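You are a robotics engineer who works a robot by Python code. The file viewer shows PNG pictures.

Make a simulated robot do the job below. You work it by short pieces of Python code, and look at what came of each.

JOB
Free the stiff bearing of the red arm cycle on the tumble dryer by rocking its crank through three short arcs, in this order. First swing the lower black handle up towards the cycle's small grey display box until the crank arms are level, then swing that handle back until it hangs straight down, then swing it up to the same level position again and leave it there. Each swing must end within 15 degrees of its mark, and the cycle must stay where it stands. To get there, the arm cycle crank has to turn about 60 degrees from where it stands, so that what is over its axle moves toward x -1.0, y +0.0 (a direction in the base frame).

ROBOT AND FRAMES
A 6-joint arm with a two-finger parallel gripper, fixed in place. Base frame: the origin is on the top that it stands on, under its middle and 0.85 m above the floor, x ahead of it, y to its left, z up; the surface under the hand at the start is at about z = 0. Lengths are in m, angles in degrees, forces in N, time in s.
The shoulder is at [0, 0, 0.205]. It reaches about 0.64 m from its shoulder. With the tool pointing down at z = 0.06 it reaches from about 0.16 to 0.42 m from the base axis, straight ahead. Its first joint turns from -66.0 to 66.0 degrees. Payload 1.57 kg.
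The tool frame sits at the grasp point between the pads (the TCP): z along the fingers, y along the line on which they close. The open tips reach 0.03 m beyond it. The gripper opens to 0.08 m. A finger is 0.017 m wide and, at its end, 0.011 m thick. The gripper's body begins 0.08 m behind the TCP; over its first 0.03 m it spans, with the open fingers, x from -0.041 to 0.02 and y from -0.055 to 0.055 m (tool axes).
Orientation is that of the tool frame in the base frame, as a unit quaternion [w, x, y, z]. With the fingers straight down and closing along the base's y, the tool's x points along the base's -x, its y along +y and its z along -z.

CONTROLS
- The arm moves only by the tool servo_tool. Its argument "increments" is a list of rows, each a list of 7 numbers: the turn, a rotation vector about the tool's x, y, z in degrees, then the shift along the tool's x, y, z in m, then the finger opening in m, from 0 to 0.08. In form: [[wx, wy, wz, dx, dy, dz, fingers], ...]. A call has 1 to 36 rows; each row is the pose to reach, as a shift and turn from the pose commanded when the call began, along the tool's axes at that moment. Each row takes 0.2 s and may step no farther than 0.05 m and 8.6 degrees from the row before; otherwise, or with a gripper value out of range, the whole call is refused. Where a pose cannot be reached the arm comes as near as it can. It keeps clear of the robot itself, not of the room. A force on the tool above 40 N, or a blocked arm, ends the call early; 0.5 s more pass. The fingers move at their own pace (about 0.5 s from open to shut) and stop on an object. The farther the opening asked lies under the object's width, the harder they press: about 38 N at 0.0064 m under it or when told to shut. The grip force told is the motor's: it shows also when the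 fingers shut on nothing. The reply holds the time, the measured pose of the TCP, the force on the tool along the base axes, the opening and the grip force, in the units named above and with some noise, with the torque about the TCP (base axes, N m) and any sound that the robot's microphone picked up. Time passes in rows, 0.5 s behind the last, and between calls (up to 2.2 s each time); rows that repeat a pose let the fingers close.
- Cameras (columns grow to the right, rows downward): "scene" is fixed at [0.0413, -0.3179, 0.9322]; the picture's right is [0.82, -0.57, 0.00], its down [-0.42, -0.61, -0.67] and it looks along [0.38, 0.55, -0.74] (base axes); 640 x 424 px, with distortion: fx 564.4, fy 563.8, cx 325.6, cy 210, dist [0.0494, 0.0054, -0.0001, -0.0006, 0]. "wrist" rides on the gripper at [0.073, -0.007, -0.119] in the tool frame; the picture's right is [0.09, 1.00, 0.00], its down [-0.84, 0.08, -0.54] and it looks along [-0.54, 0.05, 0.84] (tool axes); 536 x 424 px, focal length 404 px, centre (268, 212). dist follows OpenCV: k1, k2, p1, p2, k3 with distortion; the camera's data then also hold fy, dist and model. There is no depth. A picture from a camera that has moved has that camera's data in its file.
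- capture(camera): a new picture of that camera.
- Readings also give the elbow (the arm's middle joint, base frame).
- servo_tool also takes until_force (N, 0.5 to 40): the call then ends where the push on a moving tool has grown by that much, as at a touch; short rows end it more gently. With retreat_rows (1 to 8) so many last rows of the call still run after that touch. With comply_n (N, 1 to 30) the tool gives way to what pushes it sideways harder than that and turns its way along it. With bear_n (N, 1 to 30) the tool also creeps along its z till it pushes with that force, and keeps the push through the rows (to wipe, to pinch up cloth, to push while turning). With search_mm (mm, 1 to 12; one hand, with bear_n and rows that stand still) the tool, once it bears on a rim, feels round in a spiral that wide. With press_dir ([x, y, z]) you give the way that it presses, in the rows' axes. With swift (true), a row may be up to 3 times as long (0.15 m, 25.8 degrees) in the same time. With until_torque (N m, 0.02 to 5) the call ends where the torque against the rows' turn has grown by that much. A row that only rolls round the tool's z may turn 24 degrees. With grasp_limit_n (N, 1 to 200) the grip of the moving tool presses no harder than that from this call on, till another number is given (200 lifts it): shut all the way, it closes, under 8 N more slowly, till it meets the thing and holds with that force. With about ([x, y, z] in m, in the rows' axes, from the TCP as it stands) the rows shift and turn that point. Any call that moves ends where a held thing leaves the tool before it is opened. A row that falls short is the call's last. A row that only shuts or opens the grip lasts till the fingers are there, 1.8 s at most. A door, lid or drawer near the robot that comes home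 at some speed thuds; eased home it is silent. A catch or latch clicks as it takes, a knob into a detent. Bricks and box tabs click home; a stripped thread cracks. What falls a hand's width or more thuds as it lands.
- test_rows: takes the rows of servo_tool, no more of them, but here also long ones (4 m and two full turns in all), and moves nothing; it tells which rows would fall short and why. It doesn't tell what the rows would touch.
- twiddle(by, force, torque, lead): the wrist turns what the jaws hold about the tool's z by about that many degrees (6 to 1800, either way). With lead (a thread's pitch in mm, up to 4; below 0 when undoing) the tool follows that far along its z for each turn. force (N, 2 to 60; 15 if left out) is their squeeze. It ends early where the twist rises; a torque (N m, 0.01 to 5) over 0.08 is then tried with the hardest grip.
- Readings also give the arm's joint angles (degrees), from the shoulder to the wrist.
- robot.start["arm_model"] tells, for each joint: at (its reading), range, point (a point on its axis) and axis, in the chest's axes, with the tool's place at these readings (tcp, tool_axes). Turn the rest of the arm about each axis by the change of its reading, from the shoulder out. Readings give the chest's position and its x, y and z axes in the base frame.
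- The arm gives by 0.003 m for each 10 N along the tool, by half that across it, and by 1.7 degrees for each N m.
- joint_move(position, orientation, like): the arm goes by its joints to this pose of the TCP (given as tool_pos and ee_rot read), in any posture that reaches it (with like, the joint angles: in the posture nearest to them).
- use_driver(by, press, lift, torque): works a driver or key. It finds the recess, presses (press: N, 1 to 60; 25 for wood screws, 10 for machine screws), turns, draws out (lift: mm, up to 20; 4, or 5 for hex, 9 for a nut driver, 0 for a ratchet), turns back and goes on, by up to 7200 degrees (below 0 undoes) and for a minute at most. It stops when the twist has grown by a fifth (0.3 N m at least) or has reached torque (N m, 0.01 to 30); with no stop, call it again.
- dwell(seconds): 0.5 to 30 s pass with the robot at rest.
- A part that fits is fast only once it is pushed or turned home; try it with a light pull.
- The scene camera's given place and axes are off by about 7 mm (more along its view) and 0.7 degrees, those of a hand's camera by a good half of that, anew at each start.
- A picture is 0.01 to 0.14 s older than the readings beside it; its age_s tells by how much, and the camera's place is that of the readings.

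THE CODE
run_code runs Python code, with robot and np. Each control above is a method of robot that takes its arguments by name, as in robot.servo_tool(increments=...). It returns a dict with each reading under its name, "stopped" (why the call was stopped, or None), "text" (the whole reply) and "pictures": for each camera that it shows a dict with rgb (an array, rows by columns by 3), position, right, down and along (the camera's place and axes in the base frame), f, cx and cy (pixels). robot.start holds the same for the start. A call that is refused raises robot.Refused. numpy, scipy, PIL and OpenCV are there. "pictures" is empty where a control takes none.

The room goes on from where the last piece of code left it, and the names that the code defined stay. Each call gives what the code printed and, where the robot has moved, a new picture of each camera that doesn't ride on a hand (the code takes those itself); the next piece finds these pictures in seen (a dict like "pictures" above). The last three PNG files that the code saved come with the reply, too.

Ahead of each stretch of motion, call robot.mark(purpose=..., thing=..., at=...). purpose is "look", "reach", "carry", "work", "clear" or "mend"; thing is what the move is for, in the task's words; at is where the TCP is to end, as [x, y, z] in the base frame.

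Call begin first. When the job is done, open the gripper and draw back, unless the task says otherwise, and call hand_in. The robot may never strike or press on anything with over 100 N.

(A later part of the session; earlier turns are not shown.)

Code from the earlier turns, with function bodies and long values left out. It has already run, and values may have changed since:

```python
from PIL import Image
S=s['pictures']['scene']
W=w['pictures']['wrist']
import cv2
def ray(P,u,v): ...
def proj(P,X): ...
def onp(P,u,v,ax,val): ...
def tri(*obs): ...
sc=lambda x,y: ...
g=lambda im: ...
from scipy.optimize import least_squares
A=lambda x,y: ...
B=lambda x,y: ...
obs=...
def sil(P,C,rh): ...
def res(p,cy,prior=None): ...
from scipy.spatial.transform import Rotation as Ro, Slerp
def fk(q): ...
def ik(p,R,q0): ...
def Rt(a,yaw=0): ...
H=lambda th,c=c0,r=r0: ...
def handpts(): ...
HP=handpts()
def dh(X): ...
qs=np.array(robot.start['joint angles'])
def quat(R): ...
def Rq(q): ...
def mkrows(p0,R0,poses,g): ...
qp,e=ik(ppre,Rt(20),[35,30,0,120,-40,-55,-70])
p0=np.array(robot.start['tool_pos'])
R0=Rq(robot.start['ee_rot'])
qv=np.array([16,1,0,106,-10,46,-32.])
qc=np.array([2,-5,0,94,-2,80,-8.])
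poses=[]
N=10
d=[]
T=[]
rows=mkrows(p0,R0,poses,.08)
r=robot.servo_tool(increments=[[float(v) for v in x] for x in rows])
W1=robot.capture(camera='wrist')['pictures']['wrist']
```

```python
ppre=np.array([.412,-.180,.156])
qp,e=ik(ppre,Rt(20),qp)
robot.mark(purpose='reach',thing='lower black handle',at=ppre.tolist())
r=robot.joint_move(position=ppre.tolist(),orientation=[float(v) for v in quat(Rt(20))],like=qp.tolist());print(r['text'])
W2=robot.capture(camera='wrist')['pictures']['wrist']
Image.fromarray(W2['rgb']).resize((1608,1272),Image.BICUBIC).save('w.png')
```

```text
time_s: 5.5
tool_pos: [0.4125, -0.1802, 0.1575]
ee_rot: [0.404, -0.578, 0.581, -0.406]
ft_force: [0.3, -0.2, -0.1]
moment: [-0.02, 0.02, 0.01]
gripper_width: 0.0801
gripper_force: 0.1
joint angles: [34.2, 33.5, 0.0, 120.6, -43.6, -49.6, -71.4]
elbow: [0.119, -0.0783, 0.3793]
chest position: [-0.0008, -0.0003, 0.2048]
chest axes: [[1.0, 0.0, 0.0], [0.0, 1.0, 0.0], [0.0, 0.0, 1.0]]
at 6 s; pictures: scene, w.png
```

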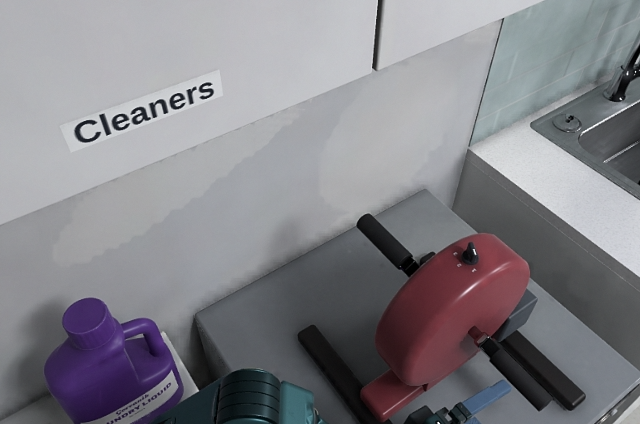

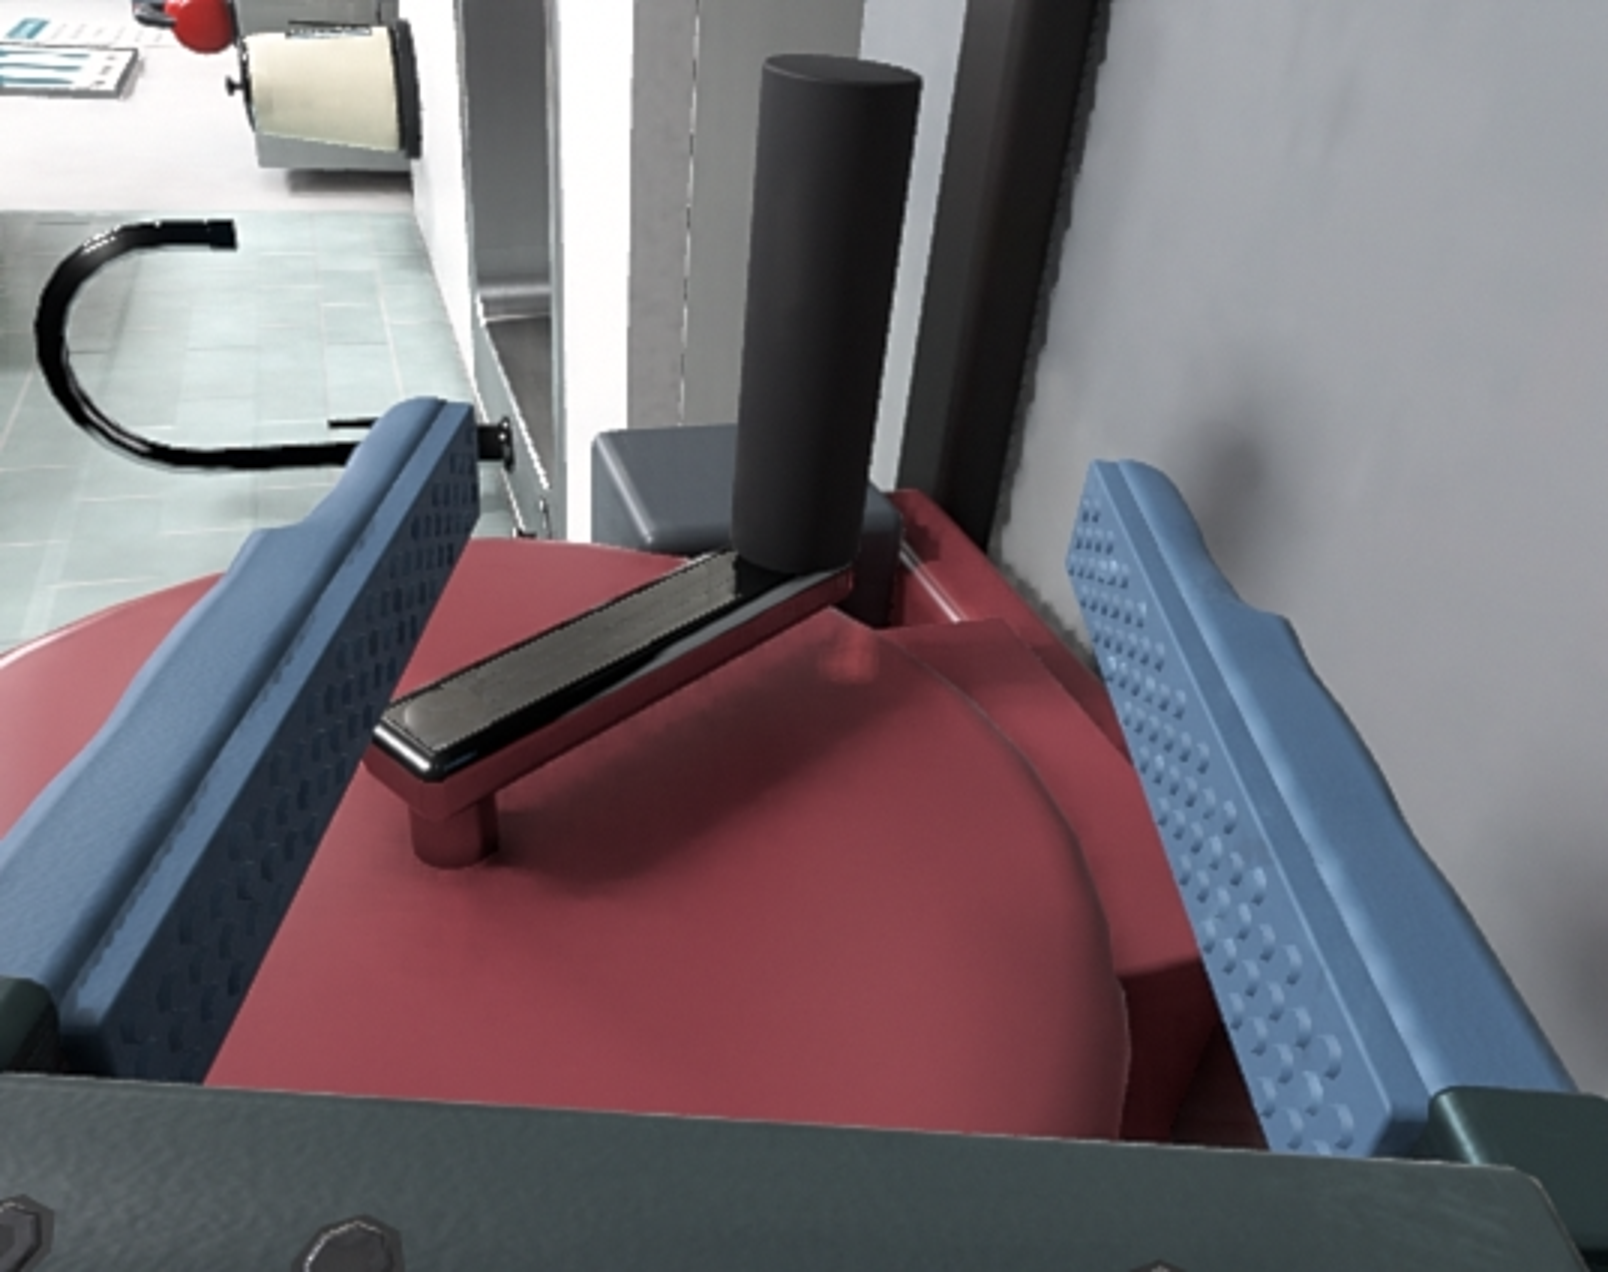

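```python
S2=seen['scene']
T0=(p0,R0);T1=(np.array([0.2887,-0.1498,0.2146]),Rq([0.182,-0.181,0.952,-0.163]));T2=(np.array(r['tool_pos']),Rq(r['ee_rot']))
g(Image.fromarray(W1['rgb']).crop((140,180,290,370))).resize((1050,1330),Image.BICUBIC).save('a.png')
g(Image.fromarray(S2['rgb']).crop((430,360,530,424))).resize((1000,640),Image.BICUBIC).save('b.png')
g(Image.fromarray(S['rgb']).crop((220,300,310,400))).resize((900,1000),Image.BICUBIC).save('c.png')
w3=lambda x,y:(x/3-1/3,y/3-1/3)
for p in[(472,405),(478,515),(1092,462),(1067,565)]:
    o,d=ray(W2,*w3(*p));o=T2[1].T@(o-T2[0]);d=T2[1].T@d;print(o,o+d*(.03-o[2])/d[2])
print('out',tri((W2,*w3(842,70)),(W1,318/2-.25,421/2-.25)))
print('in',tri((W2,*w3(796,545)),(W1,493/2-.25,530/2-.25)))
print('axle',tri((W2,*w3(456,843)),(W1,503/2-.25,690/2-.25)))
```

```text
[ 0.0736 -0.0036 -0.1193] [ 0.0095 -0.0417  0.03  ]
[ 0.0736 -0.0036 -0.1193] [-0.0066 -0.0417  0.03  ]
[ 0.0736 -0.0036 -0.1193] [0.0092 0.0408 0.03  ]
[ 0.0736 -0.0036 -0.1193] [-0.0067  0.0407  0.03  ]
out (array([ 0.516 , -0.2232,  0.1128]), [np.float64(0.001192220222478905), np.float64(0.0011922202224788738)])
in (array([ 0.521 , -0.1256,  0.1101]), [np.float64(0.001561390176657968), np.float64(0.0015613901766580198)])
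axle (array([ 0.4749, -0.0964,  0.1911]), [np.float64(0.000764801907411753), np.float64(0.0007648019074117036)])
at 6 s; pictures: a.png, b.png, c.png
```

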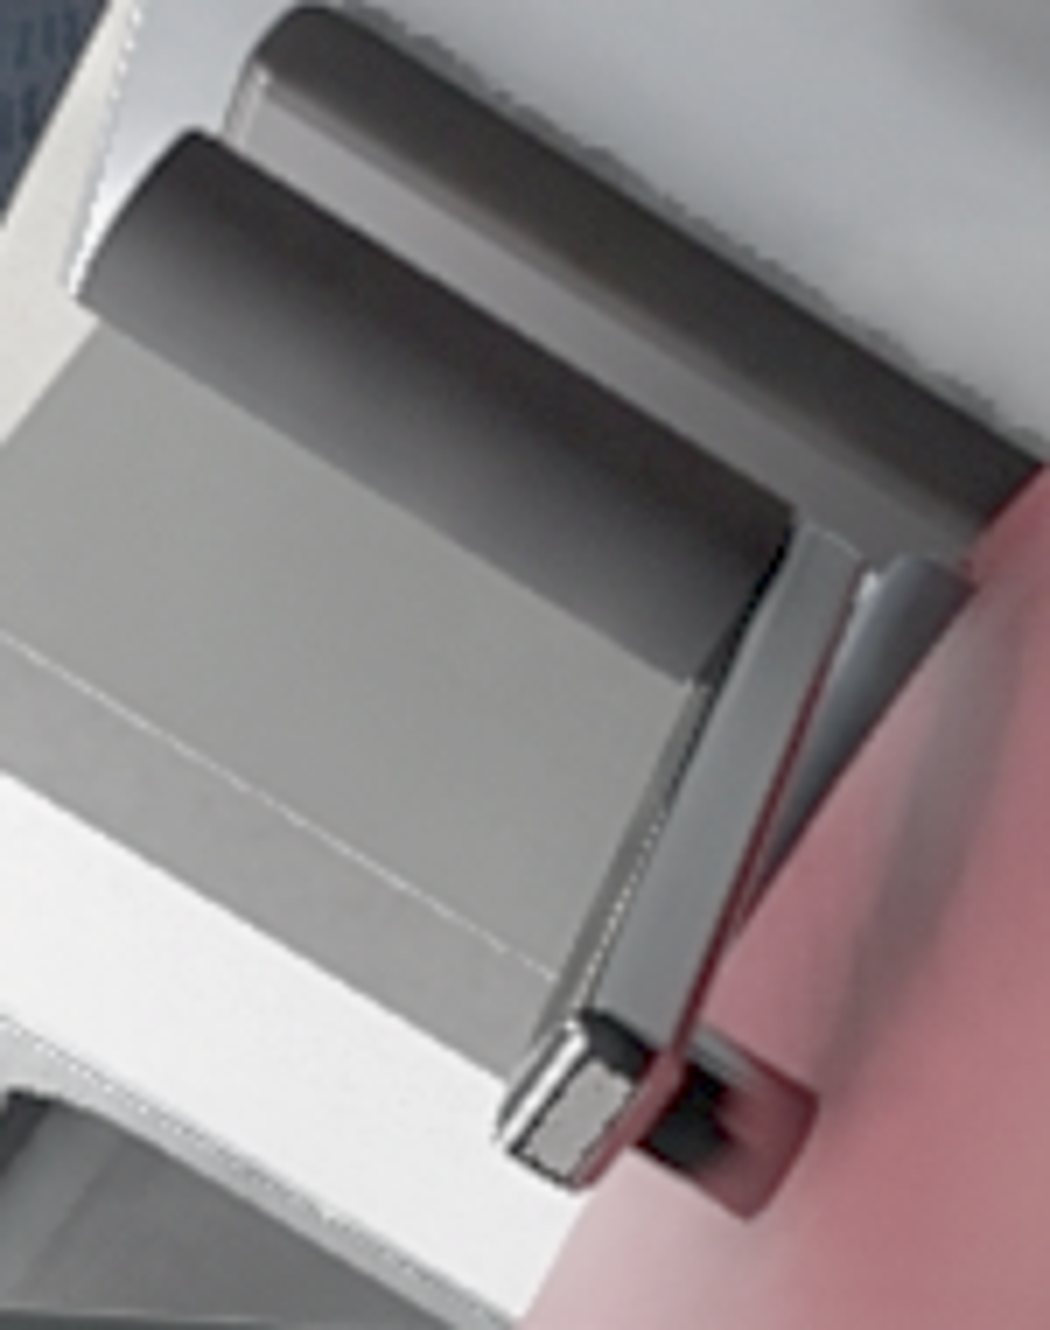

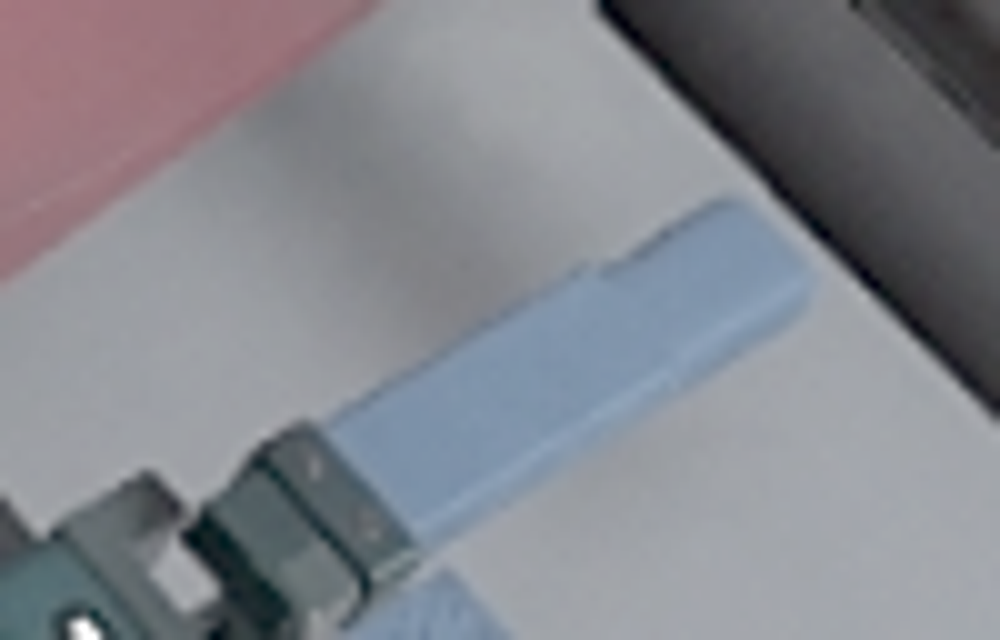

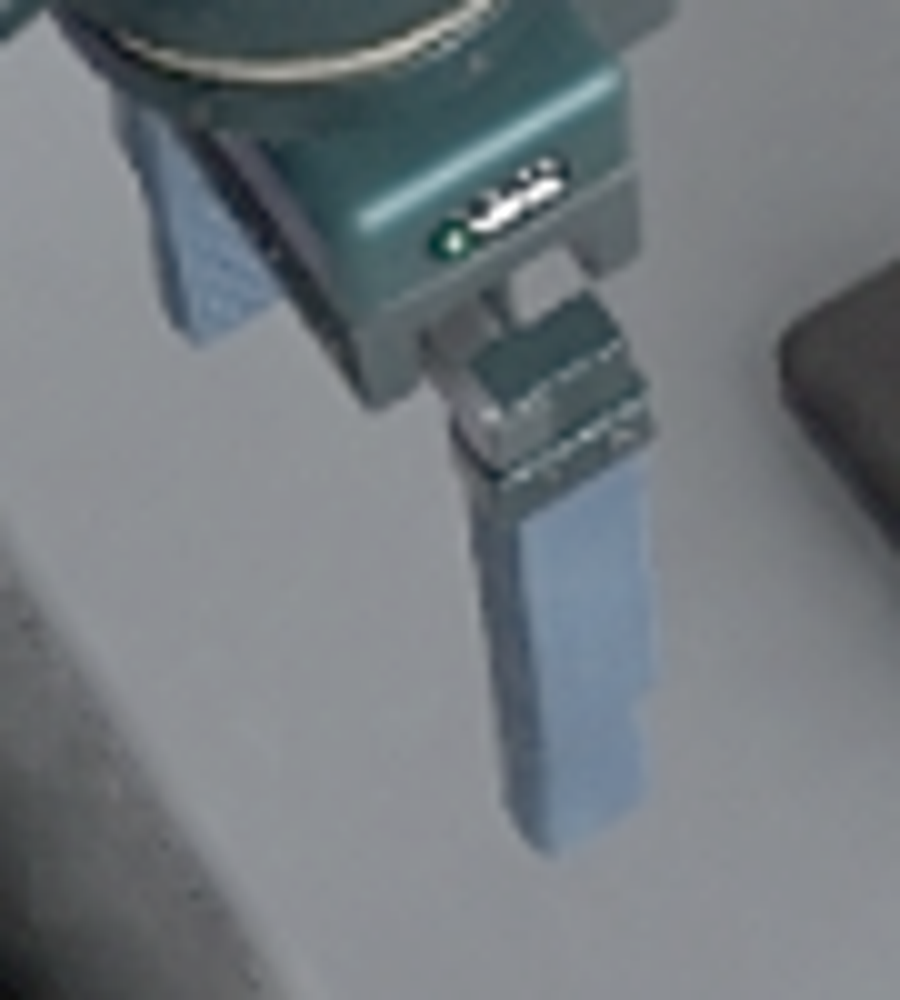

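```python
for i in range(3):
    c_=robot.capture(camera='wrist');print(c_.get('tool_pos'),c_.get('ee_rot'),c_['pictures']['wrist']['position'],c_['pictures']['wrist']['along'])
print(W2['position'],W2['along'])
for P,T in((W,T0),(W1,T1),(W2,T2)):print(T[1].T@(P['position']-T[0]),T[1].T@P['along'],T[1].T@P['right'])
def adj(P,e):
    M=np.stack([P['right'],P['down'],P['along']],1);M2=M@Ro.from_rotvec(e[3:]).as_matrix()
    Q=dict(P);Q['position']=P['position']+M@e[:3];Q['right'],Q['down'],Q['along']=M2.T;return Q
a7=lambda x,y:(140+x/7-.43,180+y/7-.43)
def sil2(P,C,rh,ax,o):
    v=C-P['position'];n=np.cross(ax,v);n/=np.linalg.norm(n)
    uv=proj(P,np.array([C-rh*n,C+rh*n]));o=np.array(o)
    a,b=uv-o,uv[::-1]-o
    return list((a if (a**2).sum()<(b**2).sum() else b).ravel())
Wt=dict(position=np.array([.073,-.007,-.119]),right=R0.T@W['right'],down=R0.T@W['down'],along=R0.T@W['along'],f=W['f'],cx=268,cy=212)
def res2(p):
    cx,cy,cz,rr,th,y0,y1,rh,yh,ra,yaw=p[:11];es=p[11:17];ew=p[17:23]
    Sa=adj(S,es);A1=adj(W1,ew);A2=adj(W2,ew)
    Y=np.array([-np.sin(yaw),np.cos(yaw),0]);X=np.array([np.cos(yaw),np.sin(yaw),0])
    c=np.array([cx,cy,cz]);d=rr*(np.sin(th)*X-np.cos(th)*np.array([0,0,1.]))
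    o=[]
    for k,C in dict(lo_out=c+d-y1*Y,lo_in=c+d-y0*Y,up_out=c-d+y1*Y,up_in=c-d+y0*Y).items():o+=sil2(Sa,C,rh,Y,obs[k])
    o+=sil2(Sa,c-yh*Y,ra,Y,(A(180,225),A(250,158)))
    o=[v*2 for v in o]
    o+=sil2(A1,c+d-y1*Y,rh,Y,(a7(195,128),a7(74,295)))+sil2(A1,c+d-y0*Y,rh,Y,(a7(795,510),a7(690,686)))+sil2(A1,c-yh*Y,ra,Y,(a7(818,1100),a7(750,1220)))
    o+=sil2(A2,c+d-y1*Y,rh,Y,(w3(762,62),w3(922,78)))+sil2(A2,c+d-y0*Y,rh,Y,(w3(732,540),w3(861,552)))+sil2(A2,c-yh*Y,ra,Y,(w3(413,845),w3(499,842)))
    At=adj(Wt,ew)
    o+=list((proj(At,[[.008,-.0405,.03],[-.008,-.0405,.03],[.008,.0405,.03],[-.008,.0405,.03]])-np.array([w3(*q) for q in[(472,405),(478,515),(1092,462),(1067,565)]])).ravel()/2.5)
    o+=list(proj(Sa,T2[0]+T2[1]@[0,-.046,.03])[0]-(430+77.5-.45,360+23.3-.45))
    o+=list(proj(Sa,T0[0]+T0[1]@[0,-.049,.028])[0]-(220+60-.45,300+83-.45))
    o+=list(es[:3]/[.005,.005,.008])+list(es[3:]/.009)+list(ew[:3]/.003)+list(ew[3:]/.005)
    return np.array(o)
f=least_squares(res2,np.r_[.47,-.05,.19,.092,.52,.068,.168,.0145,.04,.008,0,np.zeros(12)],x_scale=.01)
print(f.x[:11],np.degrees(f.x[[4,10]]),f.x[11:],f.cost);print(np.sqrt(np.diag(np.linalg.inv(f.jac.T@f.jac)))[:11]);print(f.fun.round(1))
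```

```text
None None [ 0.3013 -0.2532  0.2019] [ 0.7754  0.5354 -0.3346]
None None [ 0.3013 -0.2532  0.2019] [ 0.7754  0.5354 -0.3346]
None None [ 0.3013 -0.2532  0.2019] [ 0.7754  0.5354 -0.3346]
[ 0.3013 -0.2532  0.2019] [ 0.7754  0.5354 -0.3346]
[ 0.0753 -0.0064 -0.1195] [-0.5391  0.0509  0.8407] [ 0.0923  0.9958 -0.0011]
[ 0.074  -0.0068 -0.1193] [-0.5384  0.0495  0.8413] [ 0.0901  0.9959 -0.0009]
[ 0.0736 -0.0036 -0.1193] [-0.5393  0.0487  0.8406] [0.0936 0.9956 0.0025]
[ 0.4797 -0.0505  0.1881  0.0955  0.5269  0.0692  0.1695  0.0146  0.0401  0.0075 -0.0127] [30.188  -0.7293] [ 0.0014 -0.0034 -0.0044 -0.0033  0.0137  0.0087  0.0032  0.0005  0.001  -0.0043  0.0012  0.0014] 12.154119959756782
[0.001  0.001  0.0008 0.0011 0.0067 0.0007 0.0008 0.0002 0.0006 0.0003 0.007 ]
[ 0.5 -0.6 -0.2 -0.3  0.2 -0.1 -0.3  1.4  0.4  0.7  0.  -0.9 -0.4  0.7 -0.1 -0.5 -0.1  0.2  0.3 -0.2 -0.3 -0.5 -0.3  0.9  0.7  0.2 -0.3  0.5  0.6 -0.5  0.2
  0.   1.  -0.4  0.5  0.2 -0.3 -0.1 -1.   0.3  0.4  1.1 -0.9 -1.3  0.3  0.2  0.4  0.2 -0.7 -0.5 -0.6 -0.3  0.   0.1 -0.7 -0.9  0.3 -0.7 -0.5 -0.4  1.5  1.
  1.1  0.2  0.3 -0.9  0.2  0.3]
at 6 s; pictures: none, as the robot has not moved
```

```python
RG=Rt(20)
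pg=np.array([.524,-.180,.108])
fl=lambda rows:[[float(v) for v in x] for x in rows]
rows=[]
for s_ in np.linspace(0,1,9)[1:]:
    u=.3*s_+.7*(3*s_**2-2*s_**3)
    rows+=mkrows(ppre,RG,[(ppre+(pg-ppre)*u,RG)],.08-.024*s_)
robot.mark(purpose='reach',thing='lower black handle',at=pg.tolist())
r=robot.servo_tool(increments=fl(rows));print(r['text'])
T3=(np.array(r['tool_pos']),Rq(r['ee_rot']))
W3=robot.capture(camera='wrist')['pictures']['wrist']
print(T3[1].T@(W3['position']-T3[0]))
Image.fromarray(W3['rgb']).resize((1608,1272),Image.BICUBIC).save('w.png')
```

```text
time_s: 7.6
tool_pos: [0.5243, -0.1784, 0.1075]
ee_rot: [-0.407, 0.58, -0.578, 0.404]
ft_force: [0.8, 0.6, 0.0]
moment: [0.03, -0.01, 0.0]
gripper_width: 0.056
gripper_force: 0.1
joint angles: [24.3, 59.6, 0.0, 81.2, -41.3, -36.4, -63.6]
elbow: [0.1884, -0.0865, 0.302]
joints allow a turn about the tool's z of: [230.0, -100.0]
chest position: [-0.0008, -0.0003, 0.2048]
chest axes: [[1.0, 0.0, 0.0], [0.0, 1.0, 0.0], [0.0, 0.0, 1.0]]
[ 0.0726 -0.0072 -0.1197]
at 8 s; pictures: scene, w.png
```

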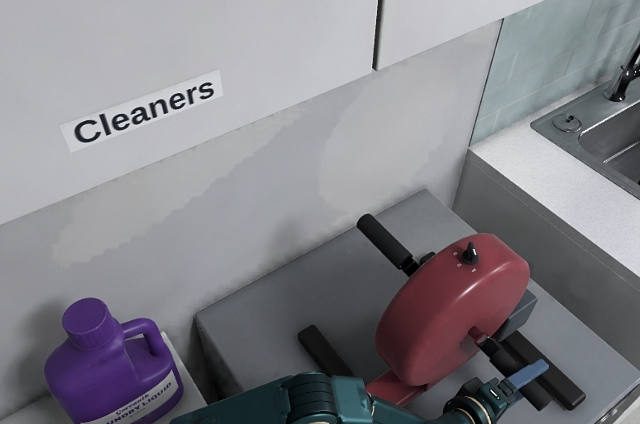

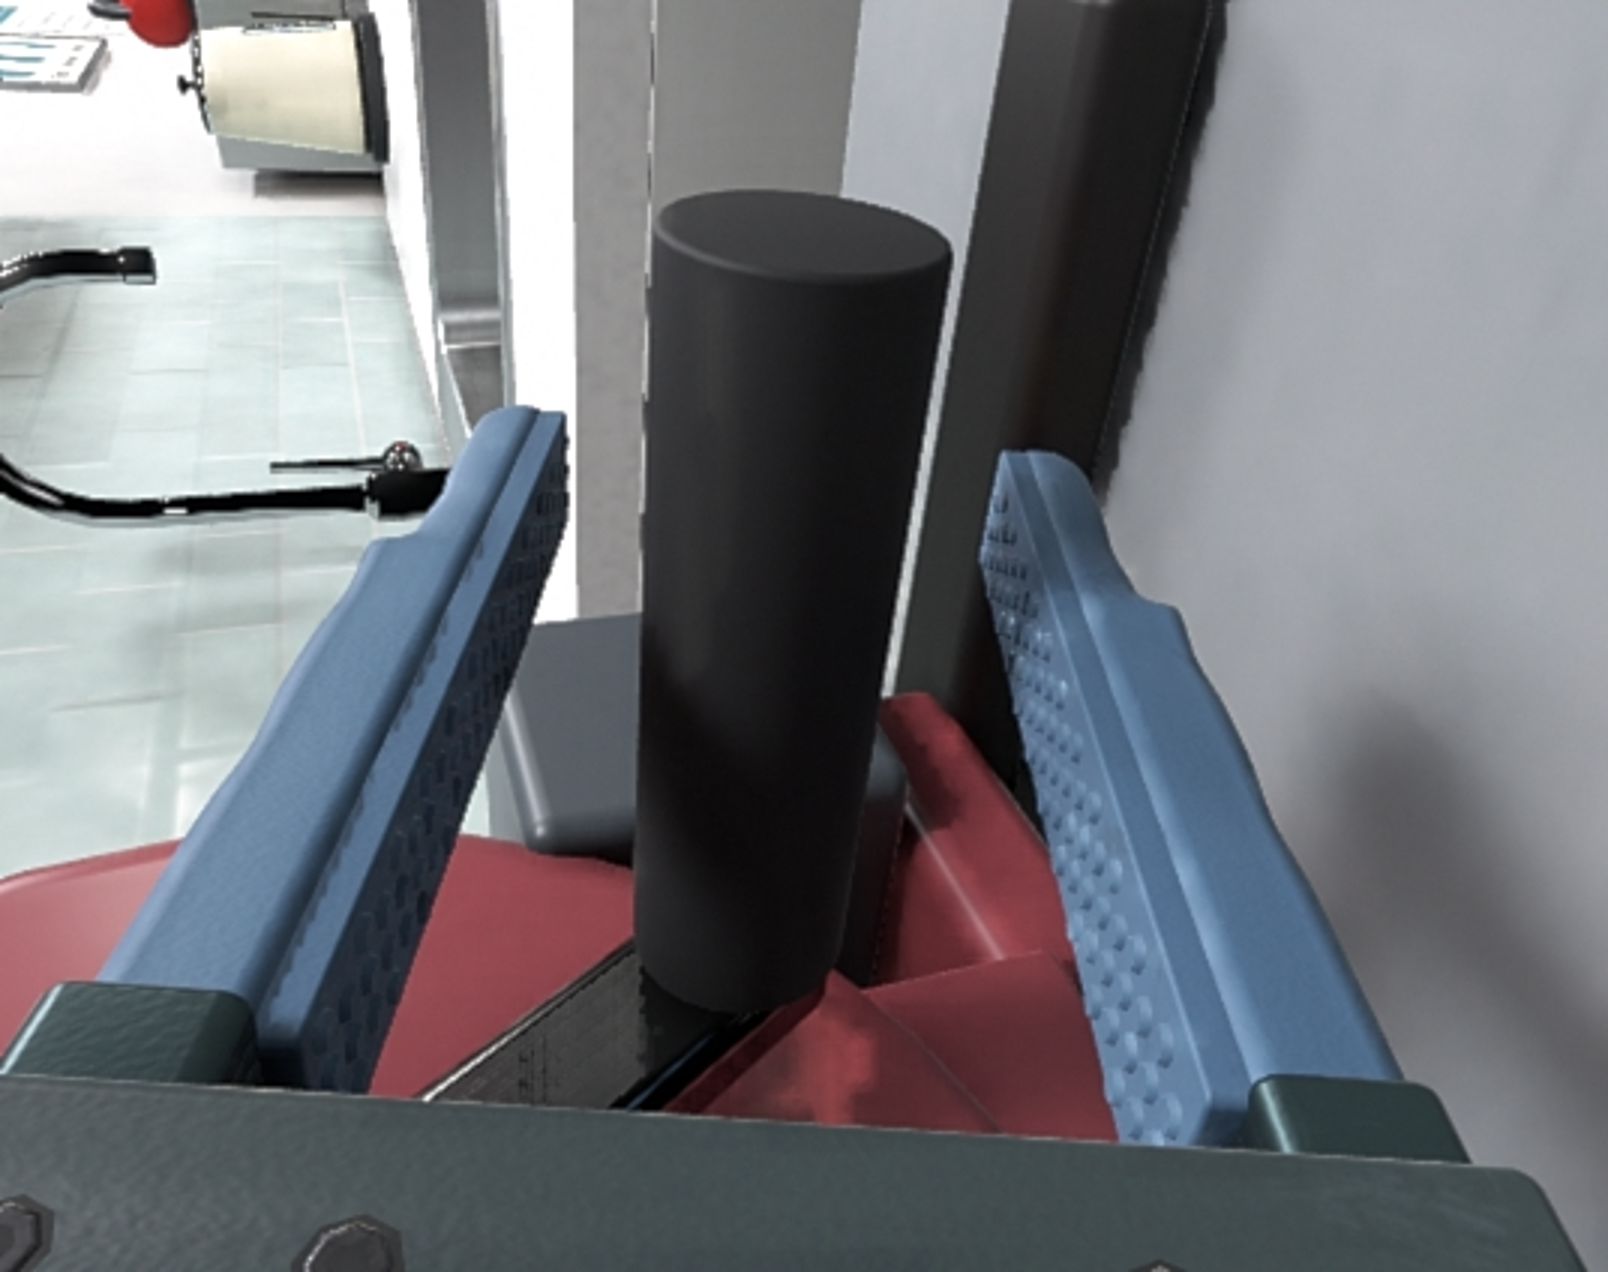

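```python
S3=seen['scene']
def res3(p):
    cx,cy,cz,rr,th,y0,y1,rh,yh,ra,yaw=p[:11];es=p[11:17];ew=p[17:23];ev=p[23:41].reshape(3,6)
    Sa=adj(S,es);A1=adj(W1,ew+ev[0]);A2=adj(W2,ew+ev[1]);A3=adj(W3,ew+ev[2])
    Y=np.array([-np.sin(yaw),np.cos(yaw),0]);X=np.array([np.cos(yaw),np.sin(yaw),0])
    c=np.array([cx,cy,cz]);d=rr*(np.sin(th)*X-np.cos(th)*np.array([0,0,1.]))
    o=[]
    for k,C in dict(lo_out=c+d-y1*Y,lo_in=c+d-y0*Y,up_out=c-d+y1*Y,up_in=c-d+y0*Y).items():o+=sil2(Sa,C,rh,Y,obs[k])
    o+=sil2(Sa,c-yh*Y,ra,Y,(A(180,225),A(250,158)))
    o=[v*2 for v in o]
    o+=sil2(A1,c+d-y1*Y,rh,Y,(a7(195,128),a7(74,295)))+sil2(A1,c+d-y0*Y,rh,Y,(a7(795,510),a7(690,686)))+sil2(A1,c-yh*Y,ra,Y,(a7(818,1100),a7(750,1220)))
    o+=sil2(A2,c+d-y1*Y,rh,Y,(w3(762,62),w3(922,78)))+sil2(A2,c+d-y0*Y,rh,Y,(w3(732,540),w3(861,552)))+sil2(A2,c-yh*Y,ra,Y,(w3(413,845),w3(499,842)))
    o+=sil2(A3,c+d-y1*Y,rh,Y,(w3(652,218),w3(954,247)))+sil2(A3,c+d-y0*Y,rh,Y,(w3(633,940),w3(838,957)))
    At=adj(Wt,ew)
    o+=list((proj(At,[[.008,-.0405,.03],[-.008,-.0405,.03],[.008,.0405,.03],[-.008,.0405,.03]])-np.array([w3(*q) for q in[(472,405),(478,515),(1092,462),(1067,565)]])).ravel()/2.5)
    o+=list(proj(Sa,T2[0]+T2[1]@[0,-.046,.03])[0]-(430+77.5-.45,360+23.3-.45))
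    o+=list(proj(Sa,T0[0]+T0[1]@[0,-.049,.028])[0]-(220+60-.45,300+83-.45))
    o+=list(es[:3]/[.005,.005,.008])+list(es[3:]/.009)+list(ew[:3]/.003)+list(ew[3:]/.005)+list((ev/([.001]*3+[.002]*3)).ravel())
    return np.array(o)
f3=least_squares(res3,np.r_[f.x,np.zeros(18)],x_scale=.01)
x=f3.x;print(x[:11],np.degrees(x[[4,10]]),x[11:23],f3.cost);print(np.sqrt(np.diag(np.linalg.inv(f3.jac.T@f3.jac)))[:11])
yaw=x[10];Y=np.array([-np.sin(yaw),np.cos(yaw),0]);X=np.array([np.cos(yaw),np.sin(yaw),0])
h=x[:3]+x[3]*(np.sin(x[4])*X-np.cos(x[4])*np.array([0,0,1.]))-.129*Y
print(h,T3[1].T@(h-T3[0]),RG.T@(h-pg))
```

```text
[ 0.4785 -0.0506  0.1894  0.0946  0.5256  0.0692  0.1691  0.0145  0.0401  0.0075 -0.011 ] [30.1156 -0.6284] [ 0.0019 -0.0033 -0.0031 -0.0037  0.0128  0.0081  0.0037  0.0005  0.0012 -0.0044 -0.0021  0.    ] 13.640379137593012
[0.0012 0.0011 0.0011 0.0009 0.0063 0.0007 0.0009 0.0002 0.0006 0.0003 0.0065]
[ 0.5246 -0.1801  0.1076] [ 0.0017 -0.0002  0.0002] [0.0001 0.0002 0.0007]
at 8 s; pictures: none, as the robot has not moved
```

```python
robot.mark(purpose='reach',thing='lower black handle',at=pg.tolist())
r=robot.servo_tool(increments=[[0,0,0,0,0,0,0.0]],grasp_limit_n=26);print(r['text'])
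W4=robot.capture(camera='wrist')['pictures']['wrist']
Image.fromarray(W4['rgb']).resize((1072,848),Image.BICUBIC).save('w.png')
rc=.0947;th0=30.
cc=pg-rc*np.array([np.sin(np.radians(th0)),0,-np.cos(np.radians(th0))]);print(cc)
def arc(t0,t1,n,pc=None):
    pc=H(t0,cc,rc) if pc is None else pc
    s_=np.linspace(0,1,n+1)[1:];u=.4*s_+.6*(3*s_**2-2*s_**3)
    return fl(mkrows(pc,RG,[(H(t0+(t1-t0)*k,cc,rc),RG) for k in u],0.))
print(robot.test_rows(increments=arc(30,90,20))['text'])
```

```text
time_s: 9.3
tool_pos: [0.5245, -0.1784, 0.108]
ee_rot: [0.405, -0.577, 0.581, -0.406]
ft_force: [-1.3, 1.4, 3.0]
mean force: [0.11, -0.11, 1.25]
moment: [0.11, 0.19, 0.12]
gripper_width: 0.0296
gripper_force: 22.7
joint angles: [24.0, 59.4, 0.0, 81.4, -40.1, -36.1, -64.3]
elbow: [0.1891, -0.0852, 0.2992]
joints allow a turn about the tool's z of: [230.0, -100.0]
chest position: [-0.0008, -0.0003, 0.2048]
chest axes: [[1.0, 0.0, 0.0], [0.0, 1.0, 0.0], [0.0, 0.0, 1.0]]
[ 0.4767 -0.18    0.19  ]
every row is in reach
at 9 s; pictures: scene, w.png
```

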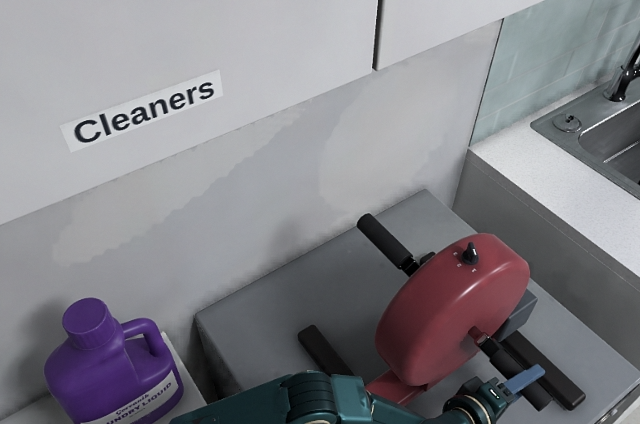

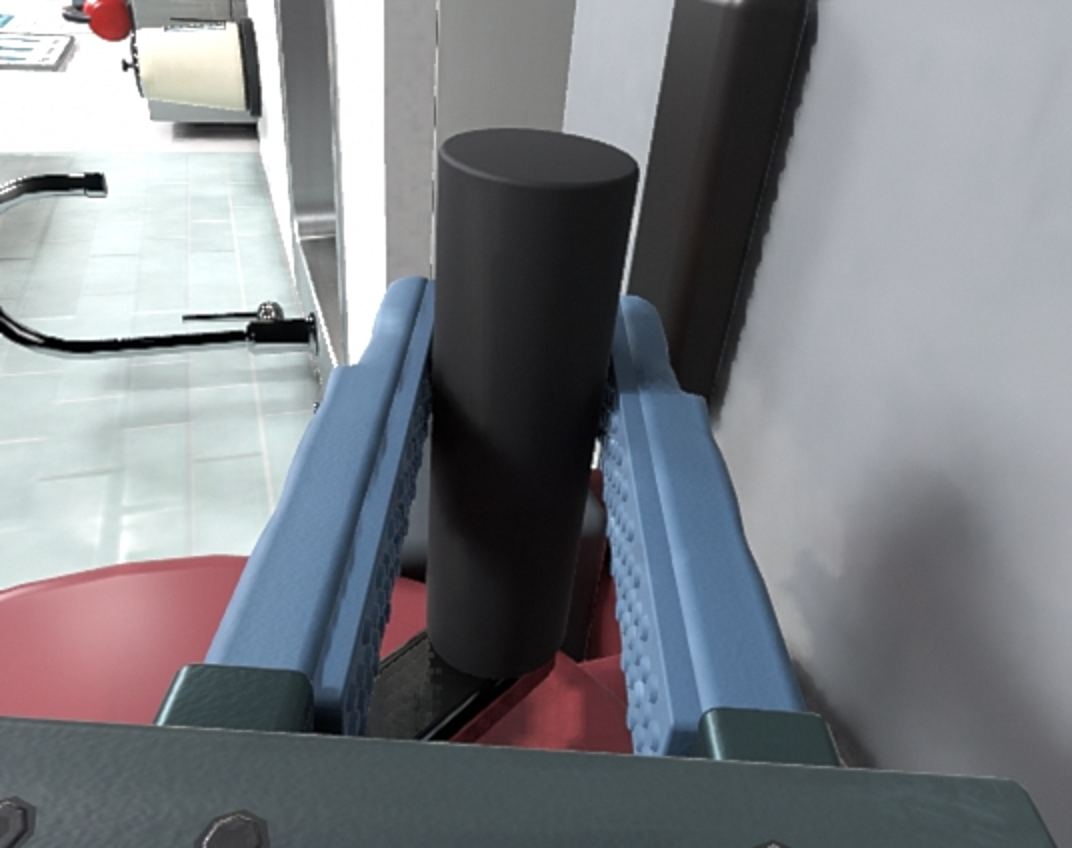

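```python
rc=.095
cc=pg-rc*np.array([np.sin(np.radians(th0)),0,-np.cos(np.radians(th0))])
def report(r):
    p=np.array(r['tool_pos'])-cc;t=np.arctan2(p[0],-p[2]);F=np.array(r['ft_force'])
    print('angle',np.degrees(t),'radius',np.hypot(p[0],p[2]),'Frad',F@[np.sin(t),0,-np.cos(t)],'Ftan',F@[np.cos(t),0,np.sin(t)])
robot.mark(purpose='work',thing='lower black handle',at=H(90,cc,rc).tolist())
r=robot.servo_tool(increments=arc(30,90,20),until_force=18);print(r['text']);report(r)
W5=robot.capture(camera='wrist')['pictures']['wrist']
Image.fromarray(W5['rgb']).resize((1072,848),Image.BICUBIC).save('w.png')
```

```text
time_s: 14.4
tool_pos: [0.5733, -0.1791, 0.189]
ee_rot: [0.407, -0.576, 0.579, -0.409]
ft_force: [-0.5, 2.9, -6.0]
moment: [-0.08, -0.33, -0.04]
gripper_width: 0.0296
gripper_force: 23.7
joint angles: [24.5, 61.8, 0.0, 55.0, -77.0, -23.4, -22.8]
elbow: [0.1931, -0.0883, 0.2934]
joints allow a turn about the tool's z of: [190.0, -150.0]
chest position: [-0.0008, -0.0003, 0.2048]
chest axes: [[1.0, 0.0, -0.0001], [0.0, 1.0, 0.0], [0.0001, 0.0, 1.0]]
angle 89.24690375171578 radius 0.09680836242679394 Frad -0.42109502548084854 Ftan -6.0060535278596445
at 14 s; pictures: scene, w.png
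```

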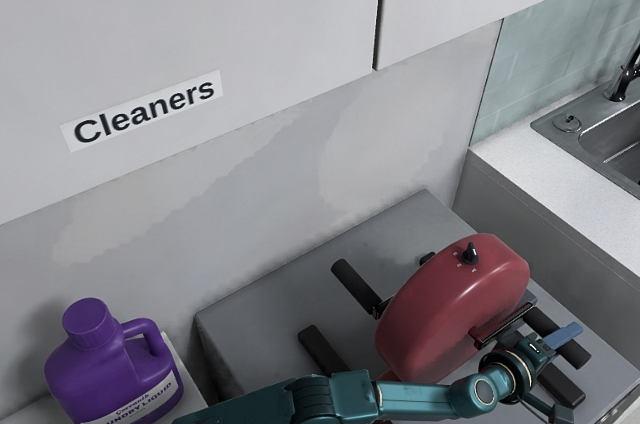

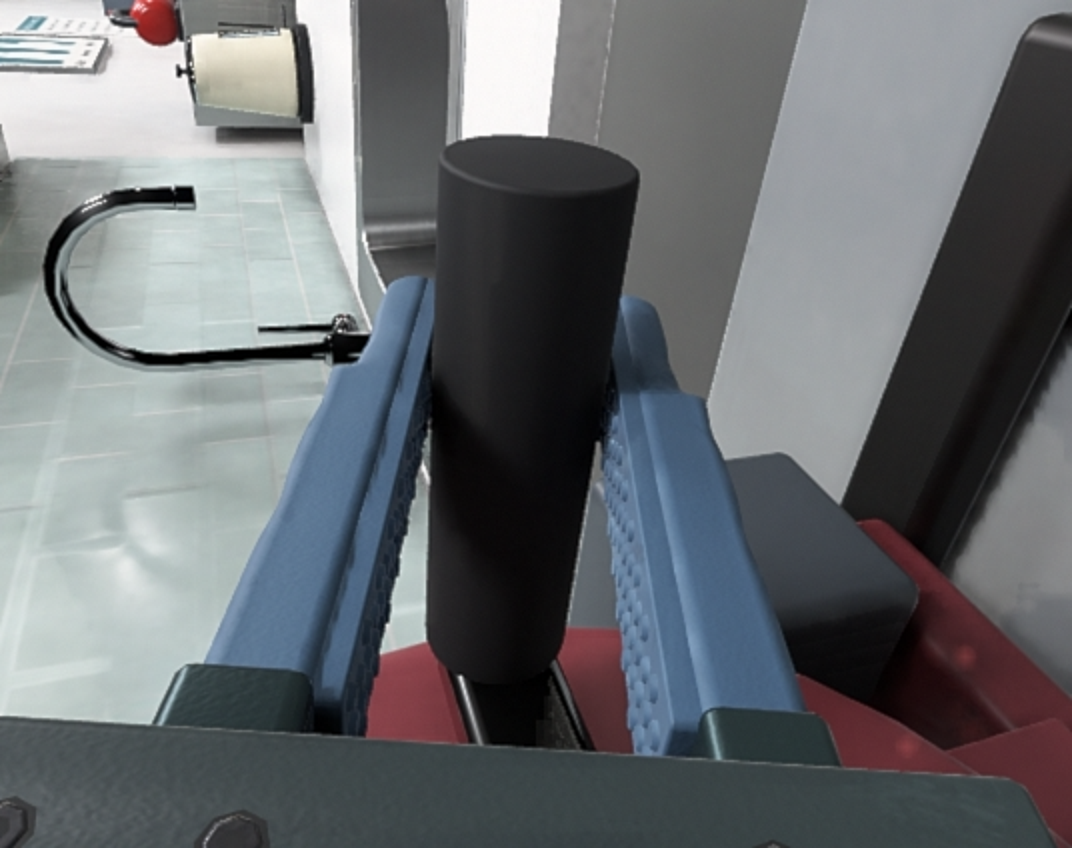

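```python
Sa=adj(S,x[11:17])
def overlay(Sn,t,name):
    im=cv2.resize(Sn['rgb'][190:424,280:620],None,fx=4,fy=4,interpolation=cv2.INTER_CUBIC)
    for tt,col in((t,(0,255,0)),(t-15,(255,255,0)),(t+15,(255,255,0))):
        d=x[3]*(np.sin(np.radians(tt))*X-np.cos(np.radians(tt))*np.array([0,0,1.]))
        for sg in(1,-1):
            uv=(proj(Sa,np.array([x[:3]+sg*(d-x[5]*Y),x[:3]+sg*(d-x[6]*Y)]))-[280,190]+.375)*4
            cv2.line(im,tuple(uv[0].astype(int).tolist()),tuple(uv[1].astype(int).tolist()),col,1)
    for p in[(72,615),(135,580),(1165,920),(1222,860),(765,250)]:cv2.circle(im,(p[0],p[1]-40),4,(0,255,255),1)
    Image.fromarray(im).save(name)
overlay(seen['scene'],90,'a.png')
```

```text
at 14 s; pictures: a.png
```

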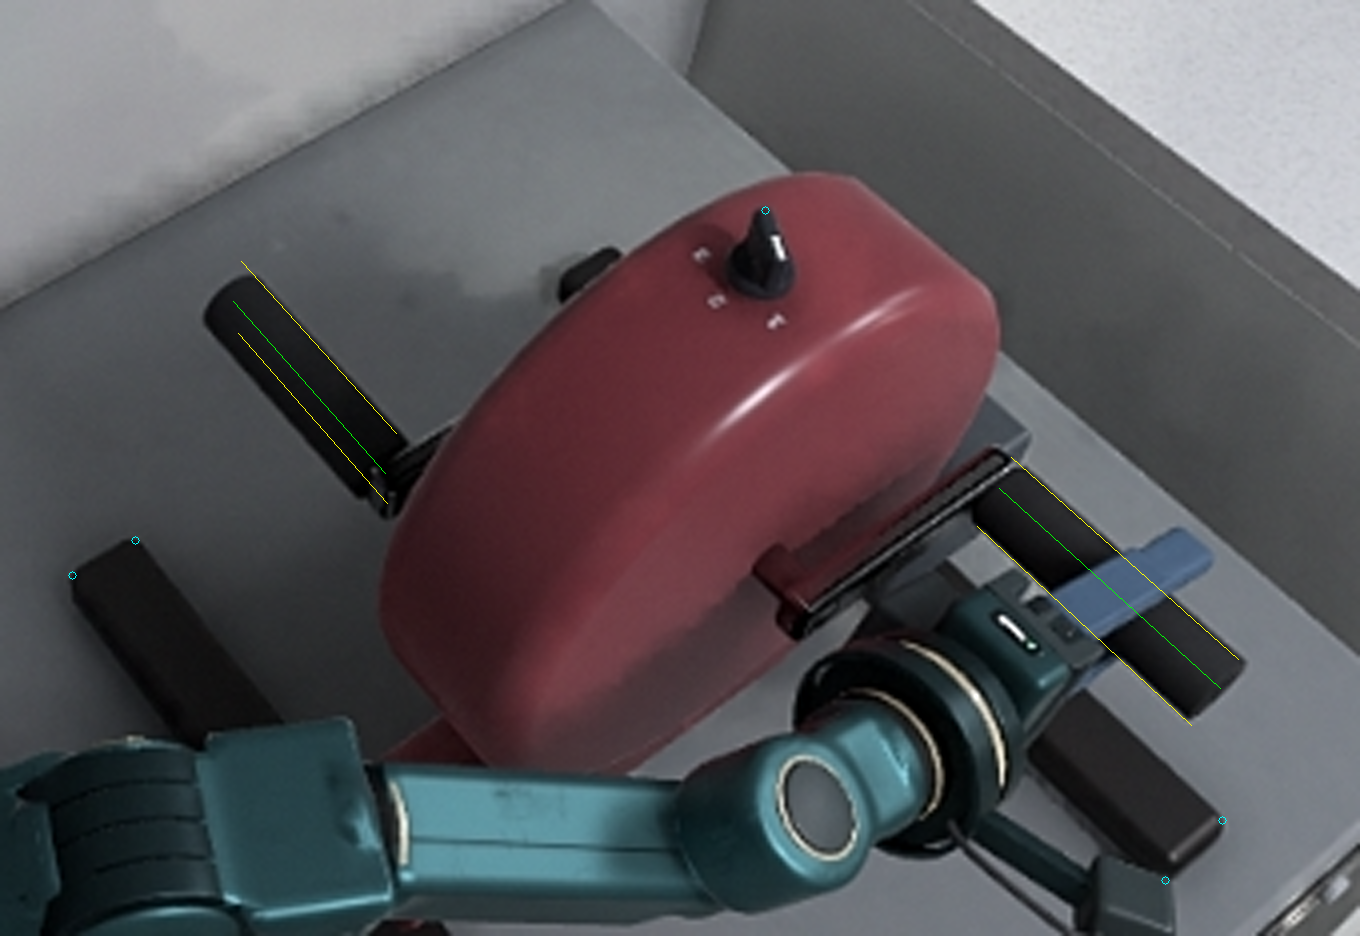

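```python
rows=arc(90,0,26);t=robot.test_rows(increments=rows)['text'];print(t)
assert 'every row' in t
robot.mark(purpose='work',thing='lower black handle',at=H(0,cc,rc).tolist())
r=robot.servo_tool(increments=rows,until_force=22);print(r['text']);report(r)
W6=robot.capture(camera='wrist')['pictures']['wrist']
Image.fromarray(W6['rgb']).resize((1072,848),Image.BICUBIC).save('w.png')
overlay(robot.capture(camera='scene')['pictures']['scene'],0,'a.png')
```

```text
every row is in reach
time_s: 16.0
tool_pos: [0.5716, -0.18, 0.1846]
ee_rot: [0.406, -0.577, 0.579, -0.409]
ft_force: [-12.1, 5.5, -5.0]
moment: [-0.07, -0.25, -0.1]
gripper_width: 0.0295
gripper_force: 22.4
joint angles: [24.2, 61.9, 0.0, 56.1, -74.2, -23.5, -25.7]
elbow: [0.1948, -0.0872, 0.2905]
joints allow a turn about the tool's z of: [190.0, -150.0]
chest position: [-0.0008, -0.0003, 0.2048]
chest axes: [[1.0, 0.0, 0.0], [0.0, 1.0, 0.0], [0.0, 0.0, 1.0]]
stopped in row 5: the force on the tool changed by as much as was asked; the commanded pose now lies on the row's line, as far along as the tool got
angle 86.58653273180477 radius 0.0952690205330215 Frad -11.780827880070104 Ftan -5.711575479687097
at 16 s; pictures: scene, w.png, a.png
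```

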